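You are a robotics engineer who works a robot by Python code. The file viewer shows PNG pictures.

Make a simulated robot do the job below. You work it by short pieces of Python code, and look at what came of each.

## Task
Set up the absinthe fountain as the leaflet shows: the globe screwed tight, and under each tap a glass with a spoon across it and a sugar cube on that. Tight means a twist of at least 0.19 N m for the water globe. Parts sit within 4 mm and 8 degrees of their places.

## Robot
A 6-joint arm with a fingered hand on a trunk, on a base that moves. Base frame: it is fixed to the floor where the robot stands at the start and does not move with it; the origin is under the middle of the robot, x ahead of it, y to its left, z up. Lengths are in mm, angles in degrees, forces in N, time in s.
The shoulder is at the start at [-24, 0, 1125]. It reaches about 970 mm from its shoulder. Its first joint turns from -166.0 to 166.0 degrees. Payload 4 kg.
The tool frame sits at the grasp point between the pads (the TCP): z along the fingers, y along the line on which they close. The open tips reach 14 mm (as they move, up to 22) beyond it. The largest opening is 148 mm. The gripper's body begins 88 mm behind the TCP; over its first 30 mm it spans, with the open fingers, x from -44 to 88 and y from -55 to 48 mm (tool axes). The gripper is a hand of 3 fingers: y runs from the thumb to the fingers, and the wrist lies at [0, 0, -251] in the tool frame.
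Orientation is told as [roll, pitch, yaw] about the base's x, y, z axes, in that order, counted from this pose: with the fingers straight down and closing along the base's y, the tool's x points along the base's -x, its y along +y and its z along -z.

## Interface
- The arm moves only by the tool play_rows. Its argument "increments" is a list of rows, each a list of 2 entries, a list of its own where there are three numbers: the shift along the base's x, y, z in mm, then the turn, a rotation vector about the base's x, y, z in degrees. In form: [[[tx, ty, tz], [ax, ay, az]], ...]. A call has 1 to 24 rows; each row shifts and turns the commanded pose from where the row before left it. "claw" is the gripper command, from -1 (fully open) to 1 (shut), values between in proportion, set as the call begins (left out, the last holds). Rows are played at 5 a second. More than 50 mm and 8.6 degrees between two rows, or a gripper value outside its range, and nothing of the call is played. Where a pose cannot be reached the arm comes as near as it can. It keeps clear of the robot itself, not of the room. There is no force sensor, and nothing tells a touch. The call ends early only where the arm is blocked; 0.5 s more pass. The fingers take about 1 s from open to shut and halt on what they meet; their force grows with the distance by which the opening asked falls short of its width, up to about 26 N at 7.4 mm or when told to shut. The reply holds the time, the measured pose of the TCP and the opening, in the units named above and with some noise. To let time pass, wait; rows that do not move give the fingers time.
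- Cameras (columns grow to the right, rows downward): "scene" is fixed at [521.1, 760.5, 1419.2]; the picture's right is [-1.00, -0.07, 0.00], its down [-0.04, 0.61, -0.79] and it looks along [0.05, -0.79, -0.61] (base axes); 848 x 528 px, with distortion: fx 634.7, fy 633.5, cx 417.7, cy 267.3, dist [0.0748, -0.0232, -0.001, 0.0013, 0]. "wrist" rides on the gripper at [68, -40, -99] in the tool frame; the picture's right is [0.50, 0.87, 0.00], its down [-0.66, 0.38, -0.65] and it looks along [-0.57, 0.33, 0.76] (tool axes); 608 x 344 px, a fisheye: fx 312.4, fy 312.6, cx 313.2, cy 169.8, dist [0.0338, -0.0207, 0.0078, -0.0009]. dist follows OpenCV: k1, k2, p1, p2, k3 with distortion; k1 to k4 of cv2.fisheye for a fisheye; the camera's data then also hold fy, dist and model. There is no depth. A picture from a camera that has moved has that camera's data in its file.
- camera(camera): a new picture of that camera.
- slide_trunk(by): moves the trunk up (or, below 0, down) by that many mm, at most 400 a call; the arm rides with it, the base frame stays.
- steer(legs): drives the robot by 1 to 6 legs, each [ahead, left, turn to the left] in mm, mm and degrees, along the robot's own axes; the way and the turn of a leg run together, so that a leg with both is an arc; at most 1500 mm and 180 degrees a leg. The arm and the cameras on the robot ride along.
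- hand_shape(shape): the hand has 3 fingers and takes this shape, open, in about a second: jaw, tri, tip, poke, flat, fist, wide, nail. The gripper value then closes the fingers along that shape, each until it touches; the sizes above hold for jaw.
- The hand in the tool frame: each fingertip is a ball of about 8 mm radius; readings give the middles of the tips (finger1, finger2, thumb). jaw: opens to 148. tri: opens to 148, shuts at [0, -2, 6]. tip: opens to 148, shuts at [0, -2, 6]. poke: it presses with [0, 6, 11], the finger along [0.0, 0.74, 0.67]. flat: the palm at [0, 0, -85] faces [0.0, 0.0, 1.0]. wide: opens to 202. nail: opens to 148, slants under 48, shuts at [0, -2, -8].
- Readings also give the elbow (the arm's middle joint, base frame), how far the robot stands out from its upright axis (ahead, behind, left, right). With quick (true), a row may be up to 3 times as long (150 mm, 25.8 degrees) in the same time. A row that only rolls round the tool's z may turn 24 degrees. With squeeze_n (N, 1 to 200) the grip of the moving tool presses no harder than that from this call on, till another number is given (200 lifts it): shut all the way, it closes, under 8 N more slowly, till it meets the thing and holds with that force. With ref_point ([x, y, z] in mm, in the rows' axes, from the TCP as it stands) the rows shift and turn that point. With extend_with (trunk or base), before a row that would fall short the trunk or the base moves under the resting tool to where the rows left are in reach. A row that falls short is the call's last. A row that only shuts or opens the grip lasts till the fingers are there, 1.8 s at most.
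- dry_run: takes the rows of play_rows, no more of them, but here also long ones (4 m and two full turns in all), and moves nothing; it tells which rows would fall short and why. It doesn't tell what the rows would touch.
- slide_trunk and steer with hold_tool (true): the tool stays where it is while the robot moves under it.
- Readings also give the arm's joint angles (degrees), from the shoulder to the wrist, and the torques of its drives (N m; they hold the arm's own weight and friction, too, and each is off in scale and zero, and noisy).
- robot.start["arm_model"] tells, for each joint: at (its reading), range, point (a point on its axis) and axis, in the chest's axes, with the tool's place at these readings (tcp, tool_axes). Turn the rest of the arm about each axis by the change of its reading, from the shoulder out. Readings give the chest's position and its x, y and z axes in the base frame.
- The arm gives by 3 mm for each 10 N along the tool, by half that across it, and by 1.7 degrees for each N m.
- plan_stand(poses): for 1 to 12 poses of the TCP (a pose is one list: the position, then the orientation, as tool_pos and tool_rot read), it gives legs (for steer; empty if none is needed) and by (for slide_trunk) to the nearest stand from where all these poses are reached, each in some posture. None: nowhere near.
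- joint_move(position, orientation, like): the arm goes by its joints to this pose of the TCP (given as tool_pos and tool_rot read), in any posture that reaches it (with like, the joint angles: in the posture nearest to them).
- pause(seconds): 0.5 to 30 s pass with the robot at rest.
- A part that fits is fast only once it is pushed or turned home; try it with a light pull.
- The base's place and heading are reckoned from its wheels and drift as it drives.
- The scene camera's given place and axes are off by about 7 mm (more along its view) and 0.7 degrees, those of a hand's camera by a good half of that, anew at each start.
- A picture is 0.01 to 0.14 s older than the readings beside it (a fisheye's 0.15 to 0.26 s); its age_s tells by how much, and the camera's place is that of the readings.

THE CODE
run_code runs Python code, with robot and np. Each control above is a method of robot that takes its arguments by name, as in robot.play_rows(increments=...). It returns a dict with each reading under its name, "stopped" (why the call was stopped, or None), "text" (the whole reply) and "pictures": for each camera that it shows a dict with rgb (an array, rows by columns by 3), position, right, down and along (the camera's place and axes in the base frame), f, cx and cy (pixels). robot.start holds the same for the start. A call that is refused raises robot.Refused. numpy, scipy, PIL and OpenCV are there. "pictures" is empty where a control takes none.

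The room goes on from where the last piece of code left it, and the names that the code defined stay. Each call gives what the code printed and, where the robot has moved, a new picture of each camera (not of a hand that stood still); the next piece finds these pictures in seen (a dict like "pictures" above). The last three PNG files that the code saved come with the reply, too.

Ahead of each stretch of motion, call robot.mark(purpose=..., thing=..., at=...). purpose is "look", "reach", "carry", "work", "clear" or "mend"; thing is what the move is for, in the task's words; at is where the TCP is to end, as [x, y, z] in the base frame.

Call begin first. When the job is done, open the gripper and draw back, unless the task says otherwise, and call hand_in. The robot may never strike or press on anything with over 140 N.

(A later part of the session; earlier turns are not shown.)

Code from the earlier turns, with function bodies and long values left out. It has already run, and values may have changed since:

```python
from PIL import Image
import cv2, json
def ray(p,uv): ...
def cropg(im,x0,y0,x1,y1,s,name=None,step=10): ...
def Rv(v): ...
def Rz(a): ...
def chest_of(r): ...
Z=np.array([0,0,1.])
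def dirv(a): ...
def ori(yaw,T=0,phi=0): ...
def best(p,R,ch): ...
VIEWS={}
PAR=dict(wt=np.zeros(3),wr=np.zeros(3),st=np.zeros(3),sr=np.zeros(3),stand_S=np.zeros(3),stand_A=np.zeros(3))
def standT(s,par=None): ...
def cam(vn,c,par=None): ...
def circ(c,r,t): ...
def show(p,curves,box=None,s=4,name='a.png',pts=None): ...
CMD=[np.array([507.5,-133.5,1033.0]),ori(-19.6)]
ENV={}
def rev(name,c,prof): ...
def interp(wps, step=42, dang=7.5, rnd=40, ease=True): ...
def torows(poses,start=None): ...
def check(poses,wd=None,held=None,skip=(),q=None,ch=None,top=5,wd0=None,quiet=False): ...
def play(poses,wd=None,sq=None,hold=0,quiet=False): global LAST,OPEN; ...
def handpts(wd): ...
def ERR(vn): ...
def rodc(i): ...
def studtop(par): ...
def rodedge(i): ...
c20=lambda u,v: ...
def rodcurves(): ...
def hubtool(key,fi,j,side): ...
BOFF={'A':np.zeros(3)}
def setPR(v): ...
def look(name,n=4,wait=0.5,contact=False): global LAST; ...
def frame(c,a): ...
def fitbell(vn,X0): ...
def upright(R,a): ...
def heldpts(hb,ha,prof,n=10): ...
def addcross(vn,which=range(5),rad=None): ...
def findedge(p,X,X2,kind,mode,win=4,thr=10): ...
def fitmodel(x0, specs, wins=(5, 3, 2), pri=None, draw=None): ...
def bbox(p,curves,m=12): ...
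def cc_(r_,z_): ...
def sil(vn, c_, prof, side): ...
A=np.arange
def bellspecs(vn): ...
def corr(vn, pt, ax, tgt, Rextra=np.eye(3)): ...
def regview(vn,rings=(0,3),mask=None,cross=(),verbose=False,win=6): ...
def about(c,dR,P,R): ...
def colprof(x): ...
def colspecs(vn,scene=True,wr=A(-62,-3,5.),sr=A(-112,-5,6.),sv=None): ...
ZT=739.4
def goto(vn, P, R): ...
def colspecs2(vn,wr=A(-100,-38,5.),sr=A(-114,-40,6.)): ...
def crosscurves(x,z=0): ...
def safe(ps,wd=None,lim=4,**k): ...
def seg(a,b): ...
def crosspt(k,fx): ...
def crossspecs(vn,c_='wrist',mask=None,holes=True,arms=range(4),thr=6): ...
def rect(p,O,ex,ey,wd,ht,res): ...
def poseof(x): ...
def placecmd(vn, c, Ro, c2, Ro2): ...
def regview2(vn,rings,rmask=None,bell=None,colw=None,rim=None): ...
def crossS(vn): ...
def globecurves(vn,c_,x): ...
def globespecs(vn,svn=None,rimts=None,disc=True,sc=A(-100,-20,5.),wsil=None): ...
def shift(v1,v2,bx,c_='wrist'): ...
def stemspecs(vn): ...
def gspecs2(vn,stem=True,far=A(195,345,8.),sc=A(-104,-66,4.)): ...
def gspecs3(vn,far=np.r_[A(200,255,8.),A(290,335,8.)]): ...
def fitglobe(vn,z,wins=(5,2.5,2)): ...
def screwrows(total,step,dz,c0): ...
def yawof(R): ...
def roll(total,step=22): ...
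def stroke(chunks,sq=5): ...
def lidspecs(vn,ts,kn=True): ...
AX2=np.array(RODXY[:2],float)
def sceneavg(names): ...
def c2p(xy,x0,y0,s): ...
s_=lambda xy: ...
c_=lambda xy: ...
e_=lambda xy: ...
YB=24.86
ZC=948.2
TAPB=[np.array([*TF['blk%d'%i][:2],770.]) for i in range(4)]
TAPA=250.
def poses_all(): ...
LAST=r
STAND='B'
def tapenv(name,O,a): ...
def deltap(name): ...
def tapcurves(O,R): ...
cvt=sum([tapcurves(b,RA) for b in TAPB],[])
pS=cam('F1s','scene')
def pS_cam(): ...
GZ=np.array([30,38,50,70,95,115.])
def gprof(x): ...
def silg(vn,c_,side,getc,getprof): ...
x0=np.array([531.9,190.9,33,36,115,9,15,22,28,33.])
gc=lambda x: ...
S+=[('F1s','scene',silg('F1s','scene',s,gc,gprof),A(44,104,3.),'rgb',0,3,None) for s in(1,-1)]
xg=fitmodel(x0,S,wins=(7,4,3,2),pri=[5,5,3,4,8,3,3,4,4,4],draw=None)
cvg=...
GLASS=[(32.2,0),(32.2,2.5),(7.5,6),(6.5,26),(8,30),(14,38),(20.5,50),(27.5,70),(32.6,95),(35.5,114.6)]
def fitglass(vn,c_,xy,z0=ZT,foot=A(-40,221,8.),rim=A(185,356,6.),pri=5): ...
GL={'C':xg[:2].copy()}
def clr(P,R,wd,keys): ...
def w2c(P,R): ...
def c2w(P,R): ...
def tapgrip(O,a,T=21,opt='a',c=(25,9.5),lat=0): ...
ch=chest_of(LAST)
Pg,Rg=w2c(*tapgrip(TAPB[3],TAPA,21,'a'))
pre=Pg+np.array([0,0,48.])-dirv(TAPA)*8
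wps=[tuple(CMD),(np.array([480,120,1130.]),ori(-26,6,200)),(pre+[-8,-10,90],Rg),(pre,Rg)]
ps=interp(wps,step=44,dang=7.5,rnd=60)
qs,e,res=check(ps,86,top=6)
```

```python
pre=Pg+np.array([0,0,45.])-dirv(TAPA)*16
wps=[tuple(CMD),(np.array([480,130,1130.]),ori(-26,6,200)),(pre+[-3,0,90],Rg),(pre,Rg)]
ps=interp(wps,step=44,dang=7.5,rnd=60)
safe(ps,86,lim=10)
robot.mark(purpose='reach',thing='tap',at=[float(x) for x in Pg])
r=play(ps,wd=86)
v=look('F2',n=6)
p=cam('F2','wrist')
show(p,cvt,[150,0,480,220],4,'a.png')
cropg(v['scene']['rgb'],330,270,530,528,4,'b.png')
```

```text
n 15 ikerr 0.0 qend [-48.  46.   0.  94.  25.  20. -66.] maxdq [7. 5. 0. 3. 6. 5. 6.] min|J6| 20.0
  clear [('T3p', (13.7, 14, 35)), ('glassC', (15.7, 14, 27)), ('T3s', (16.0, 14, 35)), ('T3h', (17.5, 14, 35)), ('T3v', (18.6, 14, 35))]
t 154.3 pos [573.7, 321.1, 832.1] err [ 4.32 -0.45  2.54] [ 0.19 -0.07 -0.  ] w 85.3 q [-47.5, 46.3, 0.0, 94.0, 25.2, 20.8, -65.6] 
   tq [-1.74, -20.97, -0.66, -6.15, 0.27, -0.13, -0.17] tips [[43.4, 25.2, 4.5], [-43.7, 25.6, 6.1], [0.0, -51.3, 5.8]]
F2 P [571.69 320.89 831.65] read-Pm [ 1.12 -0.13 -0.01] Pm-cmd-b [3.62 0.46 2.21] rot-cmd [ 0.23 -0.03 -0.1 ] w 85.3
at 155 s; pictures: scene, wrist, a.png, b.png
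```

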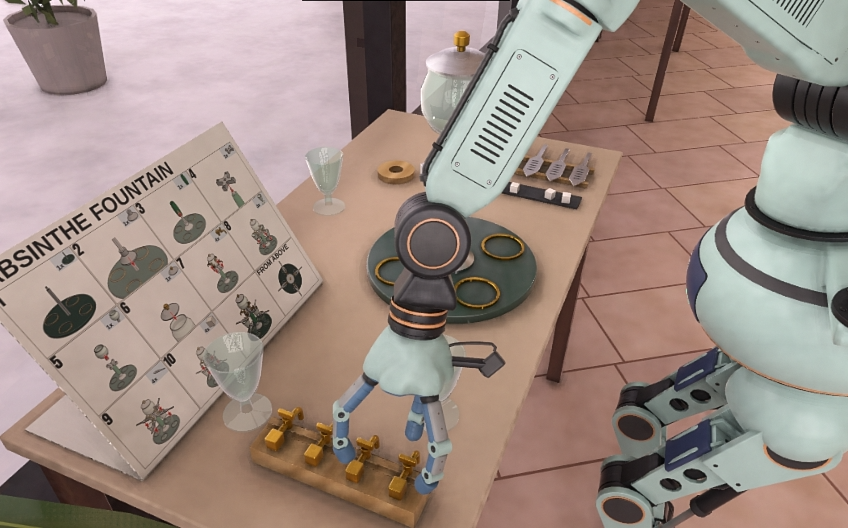

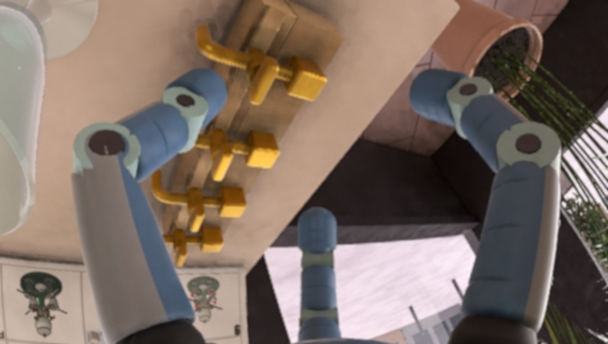

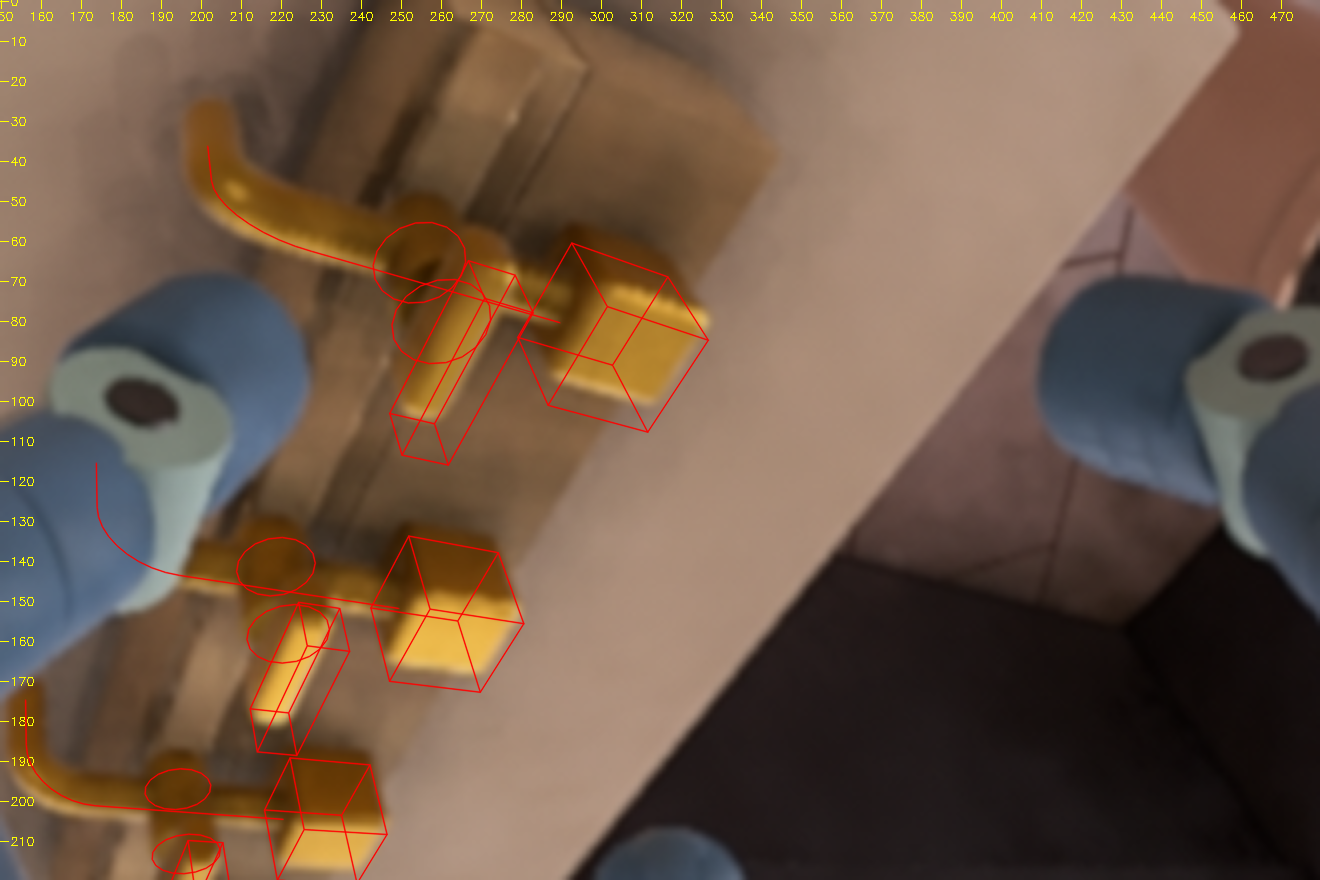

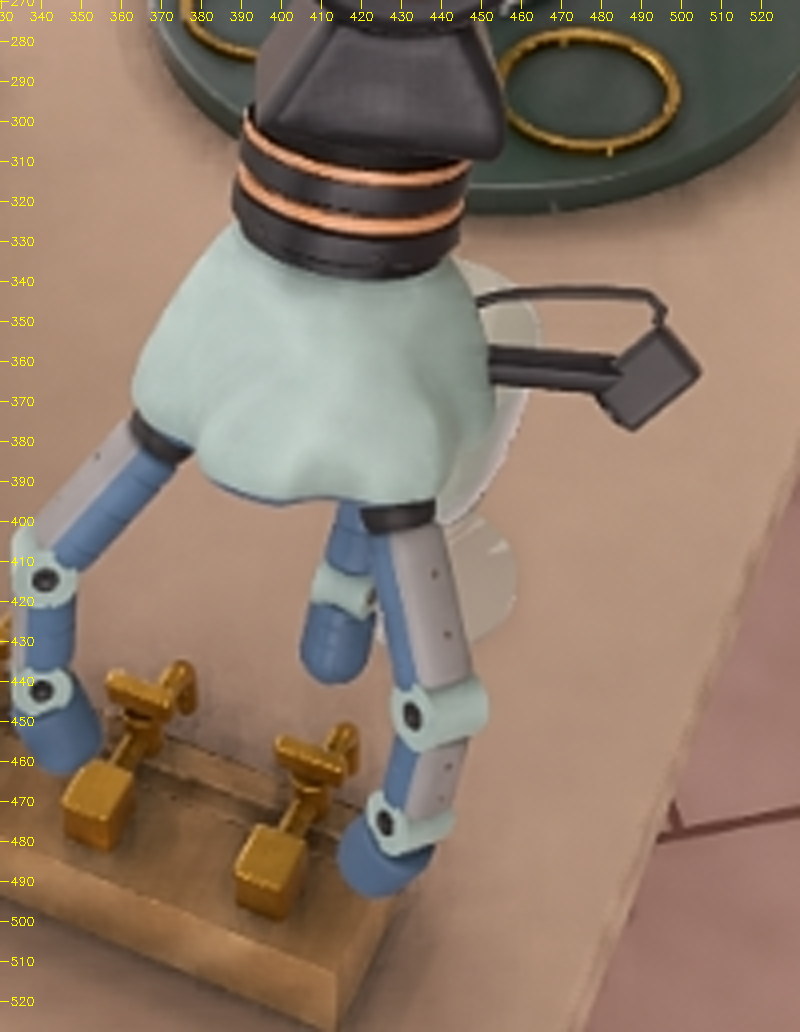

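```python
BOFF['B']=BOFF['A']+np.array([3.1,.55,2.0]); setPR(VIEWS['F2'])
f=VIEWS['F2']['wrist']['f32']
def sat(f): return (f[...,0]*.5+f[...,1]*.5-f[...,2])/(f[...,0]*.5+f[...,1]*.5+f[...,2]+8)
im=np.clip((f/255)**.7*255,0,255).astype(np.uint8)
cropg(im,185,10,340,115,10,'a.png')
s8=np.clip((sat(f)-.2)*450,0,255).astype(np.uint8)
cropg(np.dstack([s8]*3),140,10,340,275,5,'b.png')
```

```text
at 155 s; pictures: a.png, b.png
```

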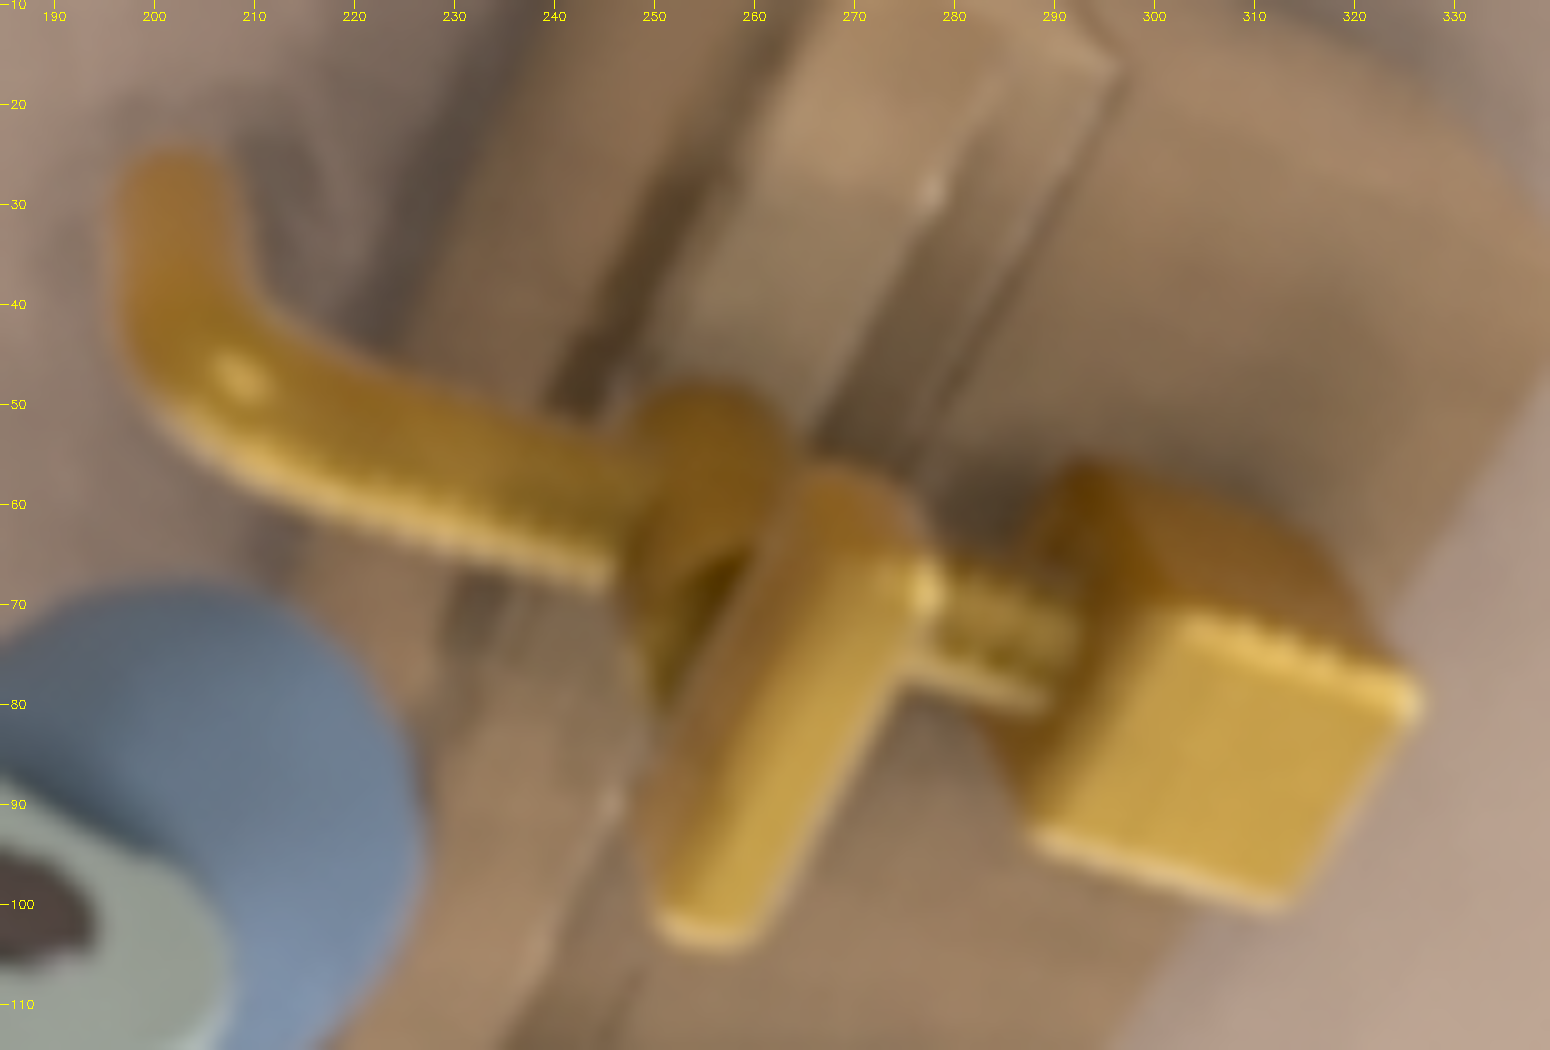

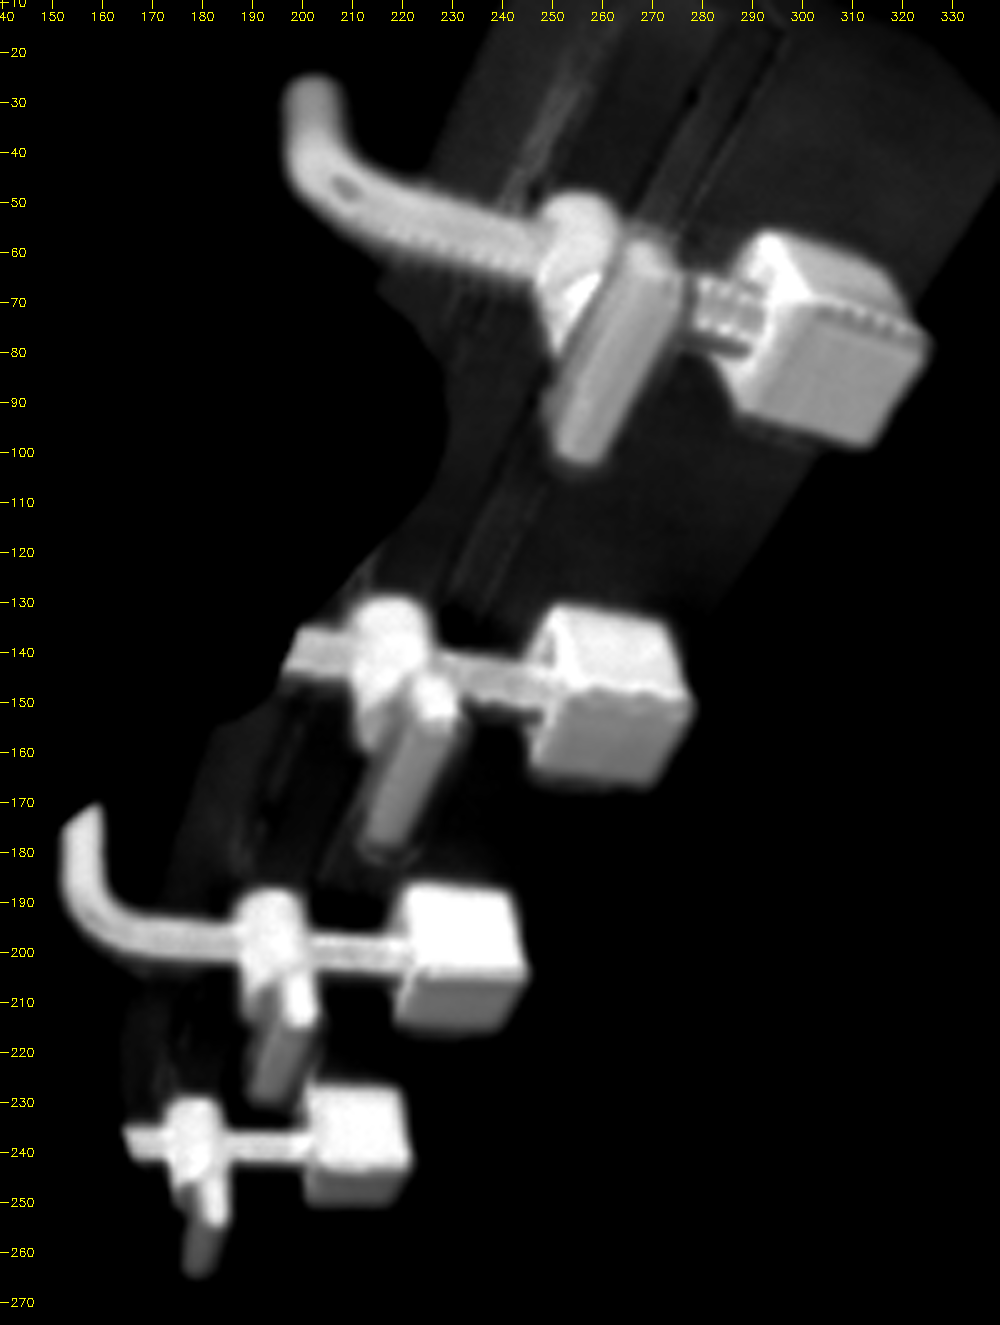

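```python
from scipy.ndimage import gaussian_filter, map_coordinates
from scipy.optimize import least_squares
TDN='bx by bz zp rp xs Rb zt xv rv zv0 zv1 rn hx hy hz zh pw pl'.split()
TD=np.array([8,7,7.5,8,3.2,55,12,-14.4,27.5,4.8,2,16,3.5,2.2,10,4,24,5,12.])
def sdb(X,c,h,r=0.):
    q=np.abs(X-c)-(np.array(h)-r); return np.linalg.norm(np.maximum(q,0),axis=-1)+np.minimum(q.max(-1),0)-r
def sdc(X,x,r,z0,z1):
    a=np.hypot(X[...,0]-x,X[...,1])-r; b=np.abs(X[...,2]-(z0+z1)/2)-(z1-z0)/2; return np.hypot(np.maximum(a,0),np.maximum(b,0))+np.minimum(np.maximum(a,b),0)
def tapparts(X,D,peg=False):
    bx,by,bz,zp,rp,xs,Rb,zt,xv,rv_,zv0,zv1,rn,hx,hy,hz,zh,pw,pl=D
    x,y,z=X[...,0],X[...,1],X[...,2]; a=x-(xs-Rb); b=z-(zp-Rb)
    dd=np.where((a>0)&(b>0),np.hypot(a,b)-Rb,np.maximum(a,b)-Rb); pipe=np.hypot(dd,y)-rp; e=np.maximum(zt-z,-x)
    pipe=np.hypot(np.maximum(pipe,0),np.maximum(e,0))+np.minimum(np.maximum(pipe,e),0)
    L=[sdb(X,[0,0,bz],[bx,by,bz],.8),pipe,sdc(X,xv,rv_,zv0,zv1),sdc(X,xv,rn,zv1-2,zh),sdb(X,[xv,0,zh],[hx,hy,hz],1.)]
    if peg: L.append(sdb(X,[0,0,-pl/2+1],[pw,pw,pl/2+1],.5))
    return np.array(L)
def tapsd(X,D,peg=False): return tapparts(X,D,peg).min(0)
def rayd(o,d,O,R,sd,cen=(25,0,5),half=48,n=65):
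    ol=(o-O)@R; dl=d@R; t0=(np.array(cen)-ol)@dl.T; t=t0[:,None]+np.linspace(-half,half,n)[None]
    s=sd(ol+dl[:,None]*t[...,None]); tb=t[np.arange(len(t)),s.argmin(1)]; h=2*half/(n-1)
    for k in range(2):
        t=tb[:,None]+np.linspace(-h,h,9)[None]; s=sd(ol+dl[:,None]*t[...,None]); tb=t[np.arange(len(t)),s.argmin(1)]; h/=4
    return s.min(1),tb
def contour(p,chan,thr,box_,d=2.2,minlen=15,step=1.5,minc=14):
    f=p['f32']; x0,y0,x1,y1=box_; s=4; g=cv2.resize(gaussian_filter(chan(f),.6)[y0:y1,x0:x1].astype(np.float32),None,fx=s,fy=s,interpolation=cv2.INTER_CUBIC)
    cs,_=cv2.findContours((g>thr).astype(np.uint8),cv2.RETR_LIST,cv2.CHAIN_APPROX_NONE); UV=[];BG=[];NN=[]
    for c in cs:
        if len(c)<minlen*s: continue
        c=gaussian_filter(c[:,0].astype(float),(3,0),mode='wrap'); tg=np.roll(c,-3,0)-np.roll(c,3,0); tg/=np.linalg.norm(tg,axis=1)[:,None]+1e-9; n=np.c_[-tg[:,1],tg[:,0]]
        k=slice(None,None,int(step*s)); uv=(c[k]+.5)/s-.5+[x0,y0]; n=n[k]
        ss=np.linspace(-d,d,23); G=uv[:,None]+n[:,None]*ss[None,:,None]
        val=np.stack([map_coordinates(f[...,ch],[G[...,1],G[...,0]],order=3,mode='nearest') for ch in range(3)],-1)
        flip=chan(val[:,0])<chan(val[:,-1]); val[flip]=val[flip,::-1]; n[flip]*=-1
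        fg=val[:,:2].mean(1); bg=val[:,-2:].mean(1); dv=fg-bg; m=dv.mean(1,keepdims=True); wv=m*.5+(dv-m)*2
        al=((val-bg[:,None])*wv[:,None]).sum(-1)/((dv*wv).sum(-1)[:,None]+1e-9); off=-d+np.clip(al,0,1).mean(1)*2*d
        ok=(np.linalg.norm(dv,axis=1)>minc)&(np.abs(off)<1.3)&(uv[:,0]>x0+2)&(uv[:,0]<x1-3)&(uv[:,1]>y0+2)&(uv[:,1]<y1-3)
        UV.append((uv+n*off[:,None])[ok]); BG.append(bg[ok]); NN.append(n[ok])
    return np.vstack(UV),np.vstack(BG),np.vstack(NN)
def silcurves(p,objs,box_,s=3):
    x0,y0,x1,y1=box_; gx,gy=np.meshgrid(np.arange(x0,x1,1.),np.arange(y0,y1,1.)); uv=np.c_[gx.ravel(),gy.ravel()]; d=ray(p,uv); m=np.full(len(uv),9.)
    for O,R,sd,kw in objs:
        c=O+R@np.array(kw.get('cen',(25,0,5))); v_=c-p['position']; near=np.linalg.norm(np.cross(d,v_),axis=1)<kw.get('half',48)
        if near.any(): m[near]=np.minimum(m[near],rayd(p['position'],d[near],O,R,sd,**kw)[0])
    return m.reshape(gx.shape)
def showsil(p,objs,box_,s,name=None,pts=None,curves=(),gam=.8):
    x0,y0,x1,y1=box_; m=cv2.resize(silcurves(p,objs,box_).astype(np.float32),None,fx=s,fy=s,interpolation=cv2.INTER_LINEAR)
    q=dict(p); q['rgb']=np.clip((p['f32']/255)**gam*255,0,255).astype(np.uint8); im=show(q,list(curves),box_,s,None,pts)
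    cs,_=cv2.findContours((m<0).astype(np.uint8),cv2.RETR_LIST,cv2.CHAIN_APPROX_NONE); cv2.drawContours(im,cs,-1,(255,0,0),1)
    if name: Image.fromarray(im).save(name)
    return im
data=[]
for vn,c_,bx_,thr in [('F2','wrist',(140,10,340,275),.40),('F1s','scene',(255,398,428,508),.47),('C1','wrist',(395,100,606,275),.48)]:
    p=cam(vn,c_); uv,bg,nn=contour(p,sat,thr,bx_,2.2 if c_=='wrist' else 1.6); ok=bg[:,0]>bg[:,2]*1.1; data.append((vn,c_,uv[ok],bx_)); print(vn,ok.sum())
ims=[show(cam(vn,c_),[],bx_,4,None,uv) for vn,c_,uv,bx_ in data]
H=max(i.shape[0] for i in ims); Image.fromarray(np.hstack([np.pad(i,((0,H-i.shape[0]),(0,0),(0,0))) for i in ims])).save('a.png')
```

```text
F2 701
F1s 387
C1 314
at 155 s; pictures: none, as the robot has not moved
```

```python
import time
def tappose(x,i): return np.array([x[3*i],x[3*i+1],x[12]]),Rz(x[3*i+2])
x0=np.r_[np.ravel([[b[0],b[1],TAPA] for b in TAPB]),770.]
nD=17
def unp(x):
    D=TD.copy(); D[:nD]=x[13:13+nD]; par=dict(PAR); par['e_F2']=x[13+nD:19+nD]; par['stand_B']=x[19+nD:22+nD]; return D,par
xi=np.r_[x0,TD[:nD],np.zeros(6),PAR['stand_B']]
sig=np.r_[[3,3,1.]*4,4,[1,1,1,1.5,.7,2,4,3,2,1,2,2,1,.7,2,1,3],[.7,.7,1.,.08,.08,.08],[.7,.6,.25]]
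def assign(x):
    D,par=unp(x); out=[]
    for vn,c_,uv,bx_ in data:
        p=cam(vn,c_,par); d=ray(p,uv); dd=np.array([rayd(p['position'],d,*tappose(x,i),lambda X:tapsd(X,D))[0] for i in range(4)]); out.append(dd.argmin(0))
    return out
def resT(x,asg,keep=None):
    D,par=unp(x); o=[]
    for (vn,c_,uv,bx_),a in zip(data,asg):
        p=cam(vn,c_,par); d=ray(p,uv); r_=np.zeros(len(uv))
        for i in range(4):
            k=a==i
            if k.any(): s,t=rayd(p['position'],d[k],*tappose(x,i),lambda X:tapsd(X,D),n=33); r_[k]=s/t*p['f']
        o.append(r_)
    return o
t0=time.time(); x=xi.copy()
for it,fs in enumerate((2.,.6)):
    asg=assign(x)
    def f_(x):
        r_=np.concatenate(resT(x,asg)); r_=np.sign(r_)*fs*np.sqrt(np.log1p((r_/fs)**2)); return np.r_[r_*1.2,(x-xi)/sig]
    def jac(x):
        f0=f_(x); return np.array([(f_(x+np.eye(len(x))[j]*sig[j]*.03)-f0)/(sig[j]*.03) for j in range(len(x))]).T
    s=least_squares(f_,x,jac=jac,max_nfev=10,x_scale=sig); x=s.x; print(time.time()-t0,s.cost)
xT=x.copy(); D_,par_=unp(x)
print(x[:12].reshape(4,3),x[12]); print(dict(zip(TDN,D_.round(2).tolist()))); print(par_['e_F2'],par_['stand_B'])
print([np.median(np.abs(r_)).round(2) for r_ in resT(x,asg)])
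objs=[(*tappose(x,i),lambda X:tapsd(X,D_),{}) for i in range(4)]
ims=[showsil(cam(vn,c_,par_),objs,bx_,5,None,uv) for vn,c_,uv,bx_ in data]
Image.fromarray(ims[0]).save('a.png'); Image.fromarray(np.vstack([np.pad(i,((0,0),(0,1060-i.shape[1]),(0,0))) for i in ims[1:]])).save('b.png')
```

```text
14.508287906646729 783.730789795427
22.774172067642212 285.6074491637076
[[725.6  275.69 250.35]
 [673.81 295.03 250.42]
 [622.25 313.85 249.89]
 [570.64 333.09 250.09]] 768.9880778171395
{'bx': 8.22, 'by': 7.11, 'bz': 8.16, 'zp': 8.73, 'rp': 2.91, 'xs': 55.17, 'Rb': 9.4, 'zt': -12.49, 'xv': 27.97, 'rv': 5.31, 'zv0': 2.27, 'zv1': 18.37, 'rn': 2.75, 'hx': 1.92, 'hy': 10.47, 'hz': 4.57, 'zh': 24.33, 'pw': 5.0, 'pl': 12.0}
[ 1.28 -0.05  0.63  0.02 -0.02 -0.12] [-0.11  1.43  0.16]
[np.float64(0.33), np.float64(0.27), np.float64(0.66)]
at 155 s; pictures: a.png, b.png
```

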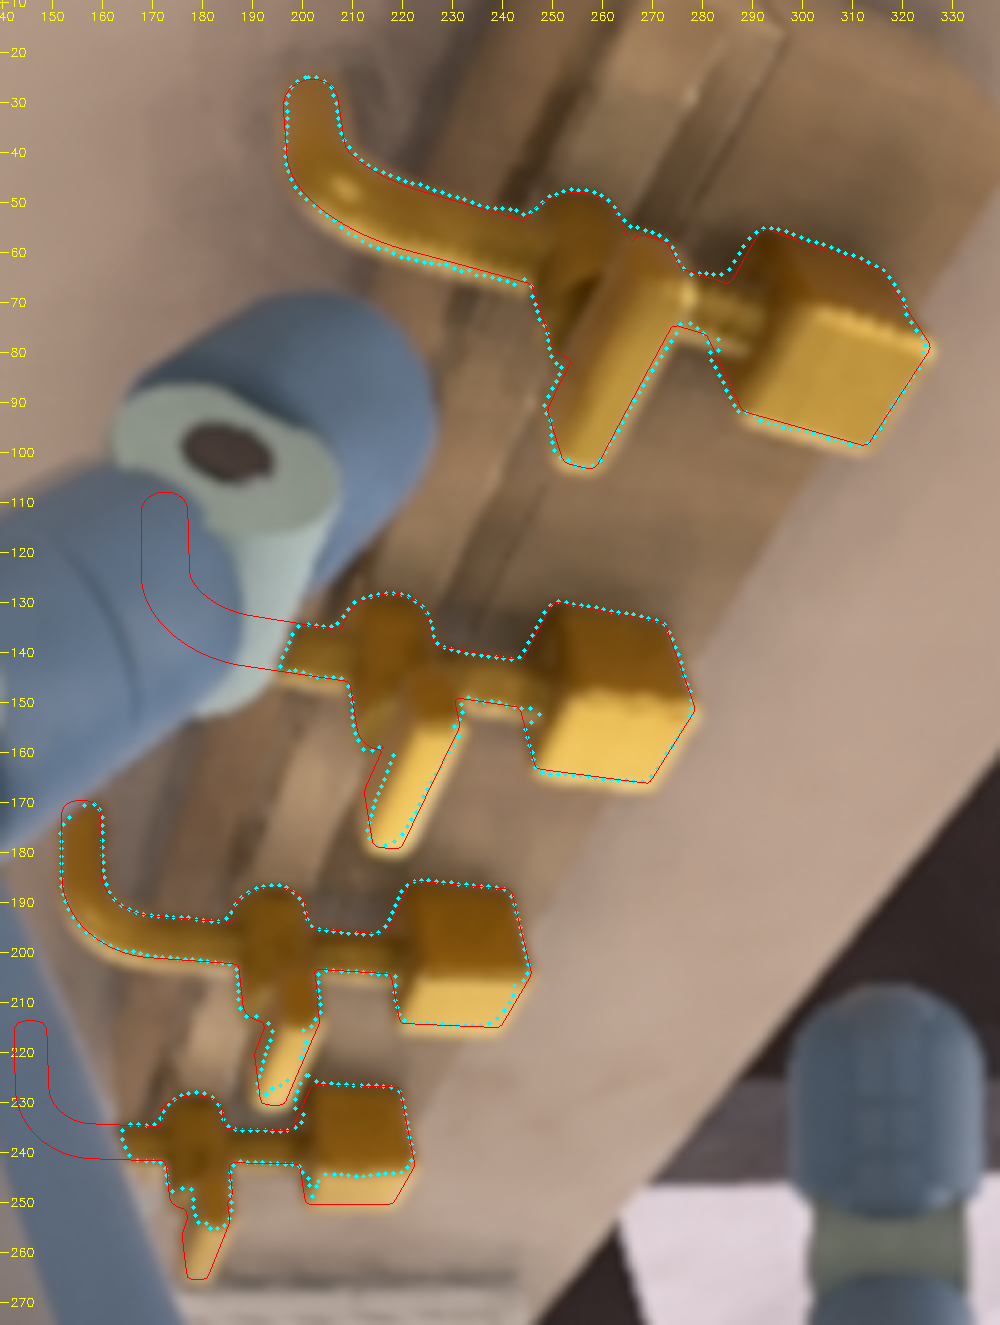

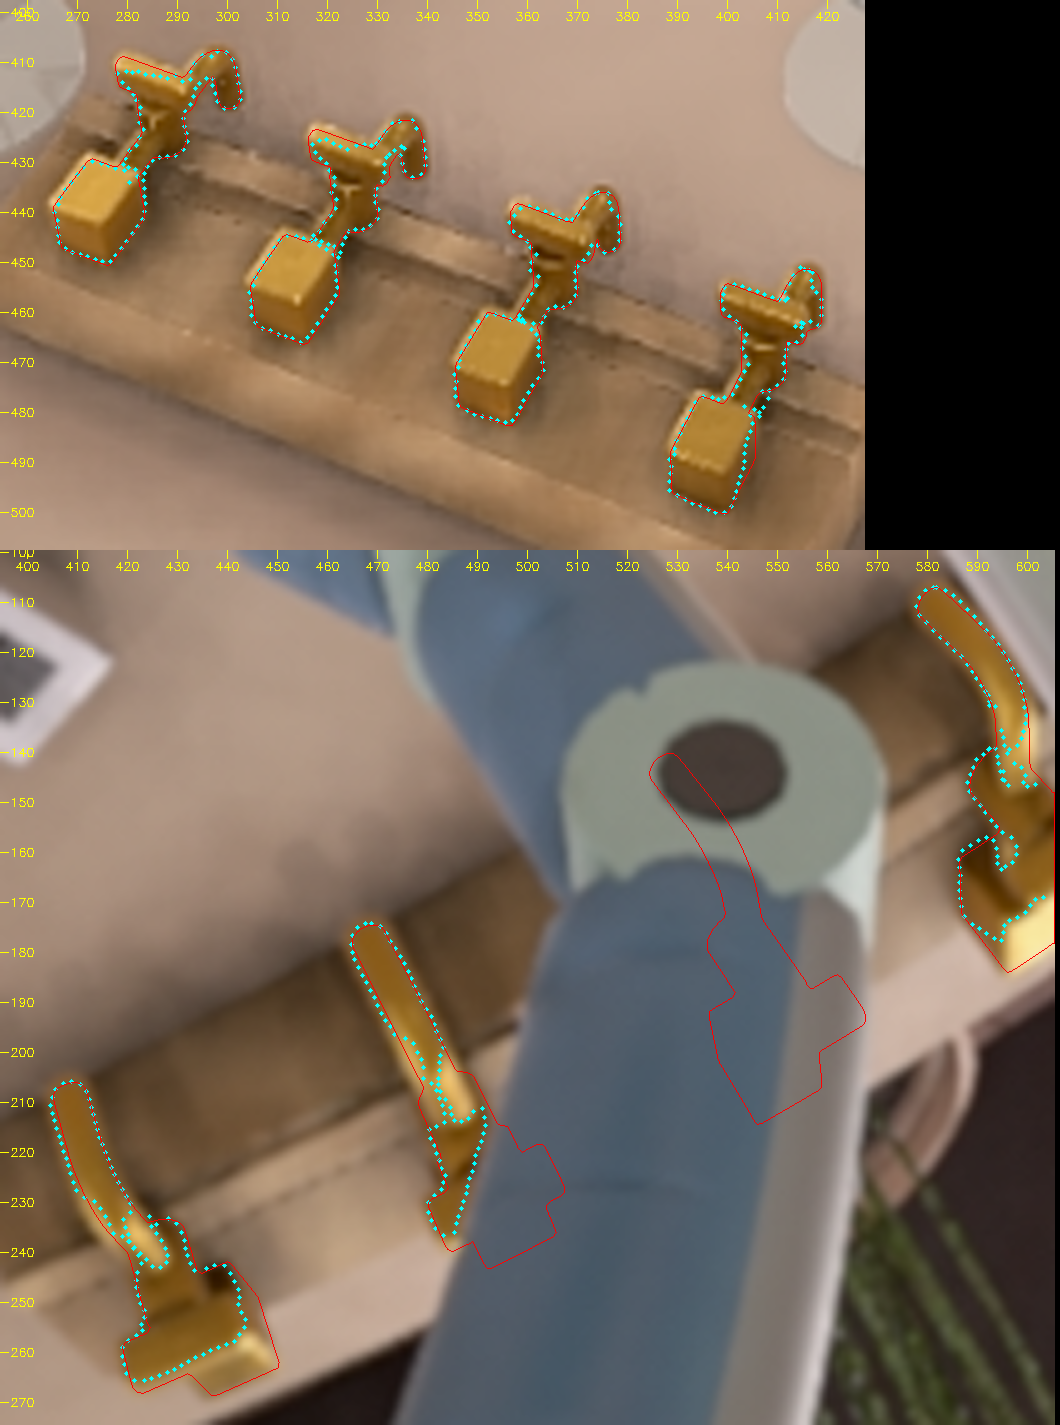

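```python
f=VIEWS['F2']['wrist']['f32']
np.set_printoptions(linewidth=200)
def prof_(a,b,n):
    G=np.linspace(a,b,n); return np.stack([map_coordinates(f[...,ch],[G[:,1],G[:,0]],order=1) for ch in range(3)]).round(0)
print(prof_((299,91),(299,103),13)); print(prof_((305,53),(305,65),13)); print(prof_((260,161),(260,172),12)); print(prof_((260,126),(260,137),12)); print(prof_((315,90),(326,90),12))
yel=lambda f:(f[...,0]*.3+f[...,1]*.7-f[...,2])
ch2=lambda f:yel(f)/(f[...,2]*.25+25)
s8=np.clip(ch2(f)*110,0,255).astype(np.uint8)
cropg(np.dstack([s8]*3),140,10,340,275,5,'b.png')
```

```text
[[176. 178. 180. 187. 200. 205. 189. 156. 130. 124. 127. 128. 130.]
 [128. 130. 132. 139. 152. 161. 149. 120.  97.  92.  94.  95.  96.]
 [ 43.  44.  45.  52.  69.  87.  90.  75.  60.  60.  63.  64.  65.]]
[[82. 78. 76. 72. 72. 73. 77. 82. 86. 88. 91. 94. 95.]
 [61. 58. 56. 53. 51. 50. 49. 50. 51. 52. 53. 54. 55.]
 [40. 38. 36. 34. 31. 26. 21. 18. 15. 14. 15. 15. 15.]]
[[236. 236. 236. 235. 230. 212. 180. 153. 141. 140. 143. 146.]
 [186. 186. 187. 188. 186. 171. 144. 120. 109. 110. 113. 117.]
 [ 76.  77.  78.  83.  90.  93.  87.  81.  80.  86.  90.  96.]]
[[88. 86. 83. 81. 82. 83. 84. 88. 92. 93. 94. 95.]
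 [68. 65. 63. 60. 59. 57. 54. 52. 54. 54. 55. 55.]
 [45. 43. 42. 39. 36. 29. 20. 13. 10.  9.  8.  8.]]
[[180. 179. 179. 180. 180. 177. 167. 156. 152. 151. 152. 152.]
 [131. 130. 131. 134. 138. 138. 132. 126. 123. 123. 124. 124.]
 [ 46.  46.  51.  61.  76.  91.  97.  99. 101. 103. 105. 104.]]
at 155 s; pictures: b.png
```

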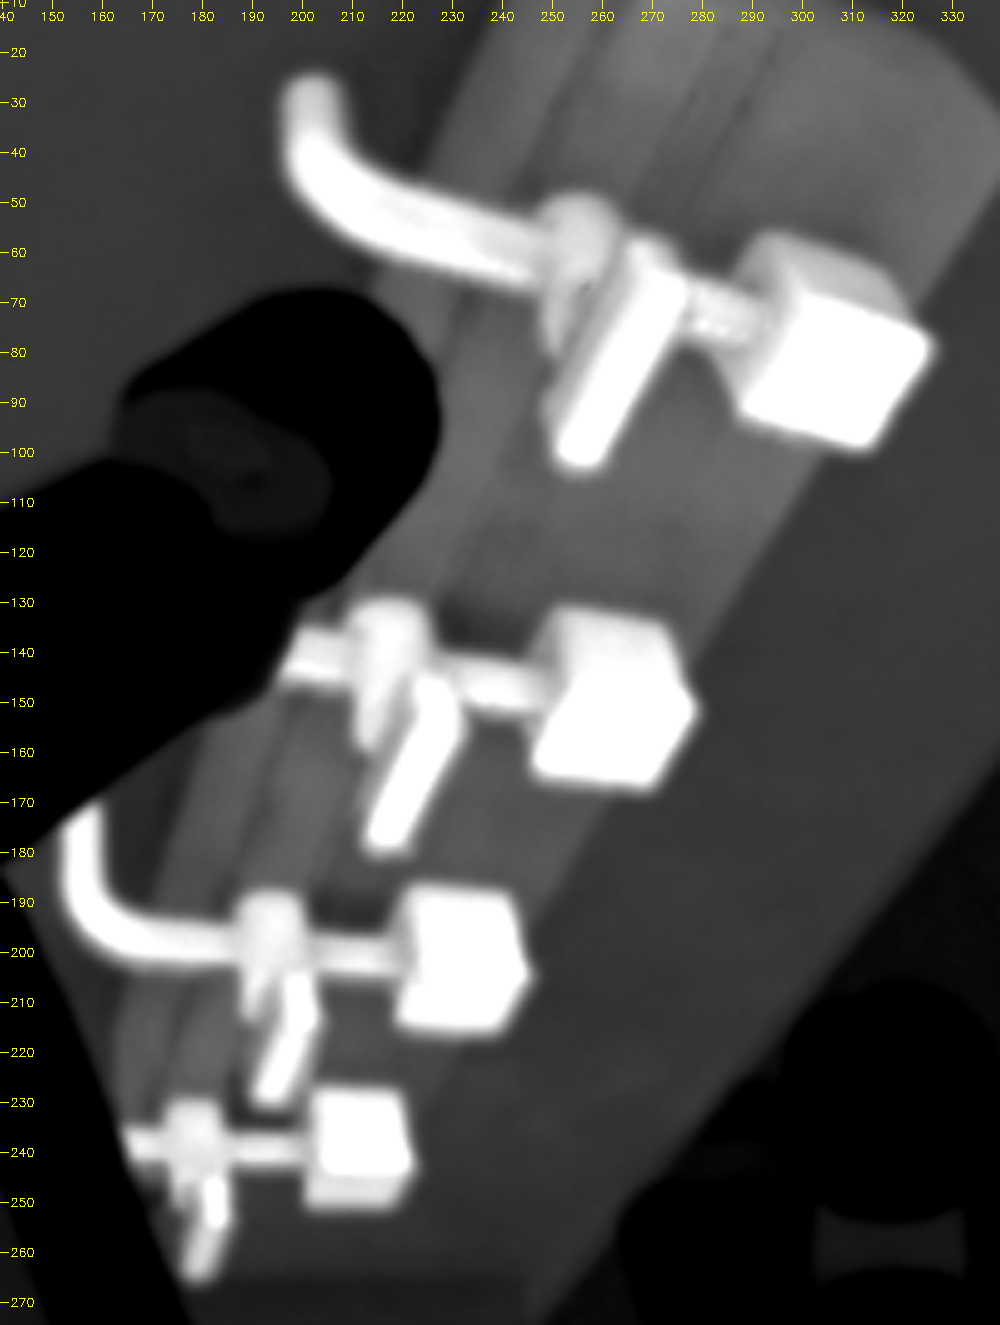

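```python
def contour(p,chan,thr,box_,lo=-1.4,hi=2.0,minlen=15,step=1.5,ming=3.):
    f=p['f32']; x0,y0,x1,y1=box_; s=4; g=cv2.resize(gaussian_filter(chan(f),.6)[y0:y1,x0:x1].astype(np.float32),None,fx=s,fy=s,interpolation=cv2.INTER_CUBIC)
    cs,_=cv2.findContours((g>thr).astype(np.uint8),cv2.RETR_LIST,cv2.CHAIN_APPROX_NONE); UV=[];BG=[];NN=[]
    from scipy.ndimage import spline_filter
    fs=[spline_filter(f[...,ch].astype(float),3) for ch in range(3)]
    for c in cs:
        if len(c)<minlen*s: continue
        c=gaussian_filter(c[:,0].astype(float),(3,0),mode='wrap'); tg=np.roll(c,-3,0)-np.roll(c,3,0); tg/=np.linalg.norm(tg,axis=1)[:,None]+1e-9; n=np.c_[-tg[:,1],tg[:,0]]
        k=slice(None,None,int(step*s)); uv=(c[k]+.5)/s-.5+[x0,y0]; n=n[k]; tg=tg[k]
        sm=lambda G:np.stack([map_coordinates(fs[ch],[G[...,1],G[...,0]],order=3,mode='nearest',prefilter=False) for ch in range(3)],-1)
        flip=chan(sm(uv-n*1.2))<chan(sm(uv+n*1.2)); n[flip]*=-1
        ss=np.arange(-4,4.01,.1); G=uv[:,None]+n[:,None]*ss[None,:,None]; val=sum(sm(G+tg[:,None]*k_) for k_ in(-.7,0,.7))/3
        gr=np.gradient(gaussian_filter(val,(0,3,0)),ss,axis=1); dd=np.sqrt(gr[...,0]**2+gr[...,1]**2+.6*gr[...,2]**2); dd[:,(ss<lo)|(ss>hi)]=0; j=dd.argmax(1); off=ss[j]
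        ok=(dd.max(1)>ming)&(off>lo+.15)&(off<hi-.15)&(uv[:,0]>x0+2)&(uv[:,0]<x1-3)&(uv[:,1]>y0+2)&(uv[:,1]<y1-3)
        UV.append((uv+n*off[:,None])[ok]); BG.append(val[:,-5][ok]); NN.append(n[ok])
    return np.vstack(UV),np.vstack(BG),np.vstack(NN)
data=[]
for vn,c_,bx_,thr in [('F2','wrist',(140,10,340,275),1.25),('F1s','scene',(255,398,428,508),1.4),('C1','wrist',(395,100,606,275),1.3)]:
    p=cam(vn,c_); uv,bg,nn=contour(p,ch2,thr,bx_); ok=bg[:,0]>bg[:,2]*1.1; data.append((vn,c_,uv[ok],bx_)); print(vn,ok.sum())
x=xT.copy()
for it,fs in enumerate((.8,.4)):
    asg=assign(x)
    s=least_squares(f_,x,jac=jac,max_nfev=9,x_scale=sig); x=s.x; print(s.cost)
xT=x.copy(); D_,par_=unp(x)
print(x[:12].reshape(4,3),x[12]); print(dict(zip(TDN,D_.round(2).tolist()))); print(par_['e_F2'],par_['stand_B'])
print([np.median(np.abs(r_)).round(2) for r_ in resT(x,asg)])
objs=[(*tappose(x,i),lambda X:tapsd(X,D_),{}) for i in range(4)]
ims=[showsil(cam(vn,c_,par_),objs,bx_,5,None,uv) for vn,c_,uv,bx_ in data]
Image.fromarray(ims[0]).save('a.png'); Image.fromarray(np.vstack([np.pad(i,((0,0),(0,1060-i.shape[1]),(0,0))) for i in ims[1:]])).save('b.png')
```

```text
F2 605
F1s 324
C1 234
162.9724708910967
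96.00541352149945
[[725.98 275.3  250.  ]
 [674.28 294.45 249.88]
 [622.57 313.8  249.9 ]
 [570.87 333.03 249.58]] 768.9708795669846
{'bx': 8.29, 'by': 7.72, 'bz': 8.63, 'zp': 9.34, 'rp': 3.78, 'xs': 54.92, 'Rb': 8.47, 'zt': -12.83, 'xv': 28.22, 'rv': 5.58, 'zv0': 2.07, 'zv1': 19.13, 'rn': 3.72, 'hx': 2.7, 'hy': 10.75, 'hz': 4.85, 'zh': 24.44, 'pw': 5.0, 'pl': 12.0}
[ 0.71 -0.22  0.96  0.03 -0.02 -0.07] [-0.68  1.28  0.08]
[np.float64(0.23), np.float64(0.26), np.float64(0.28)]
at 155 s; pictures: a.png, b.png
```

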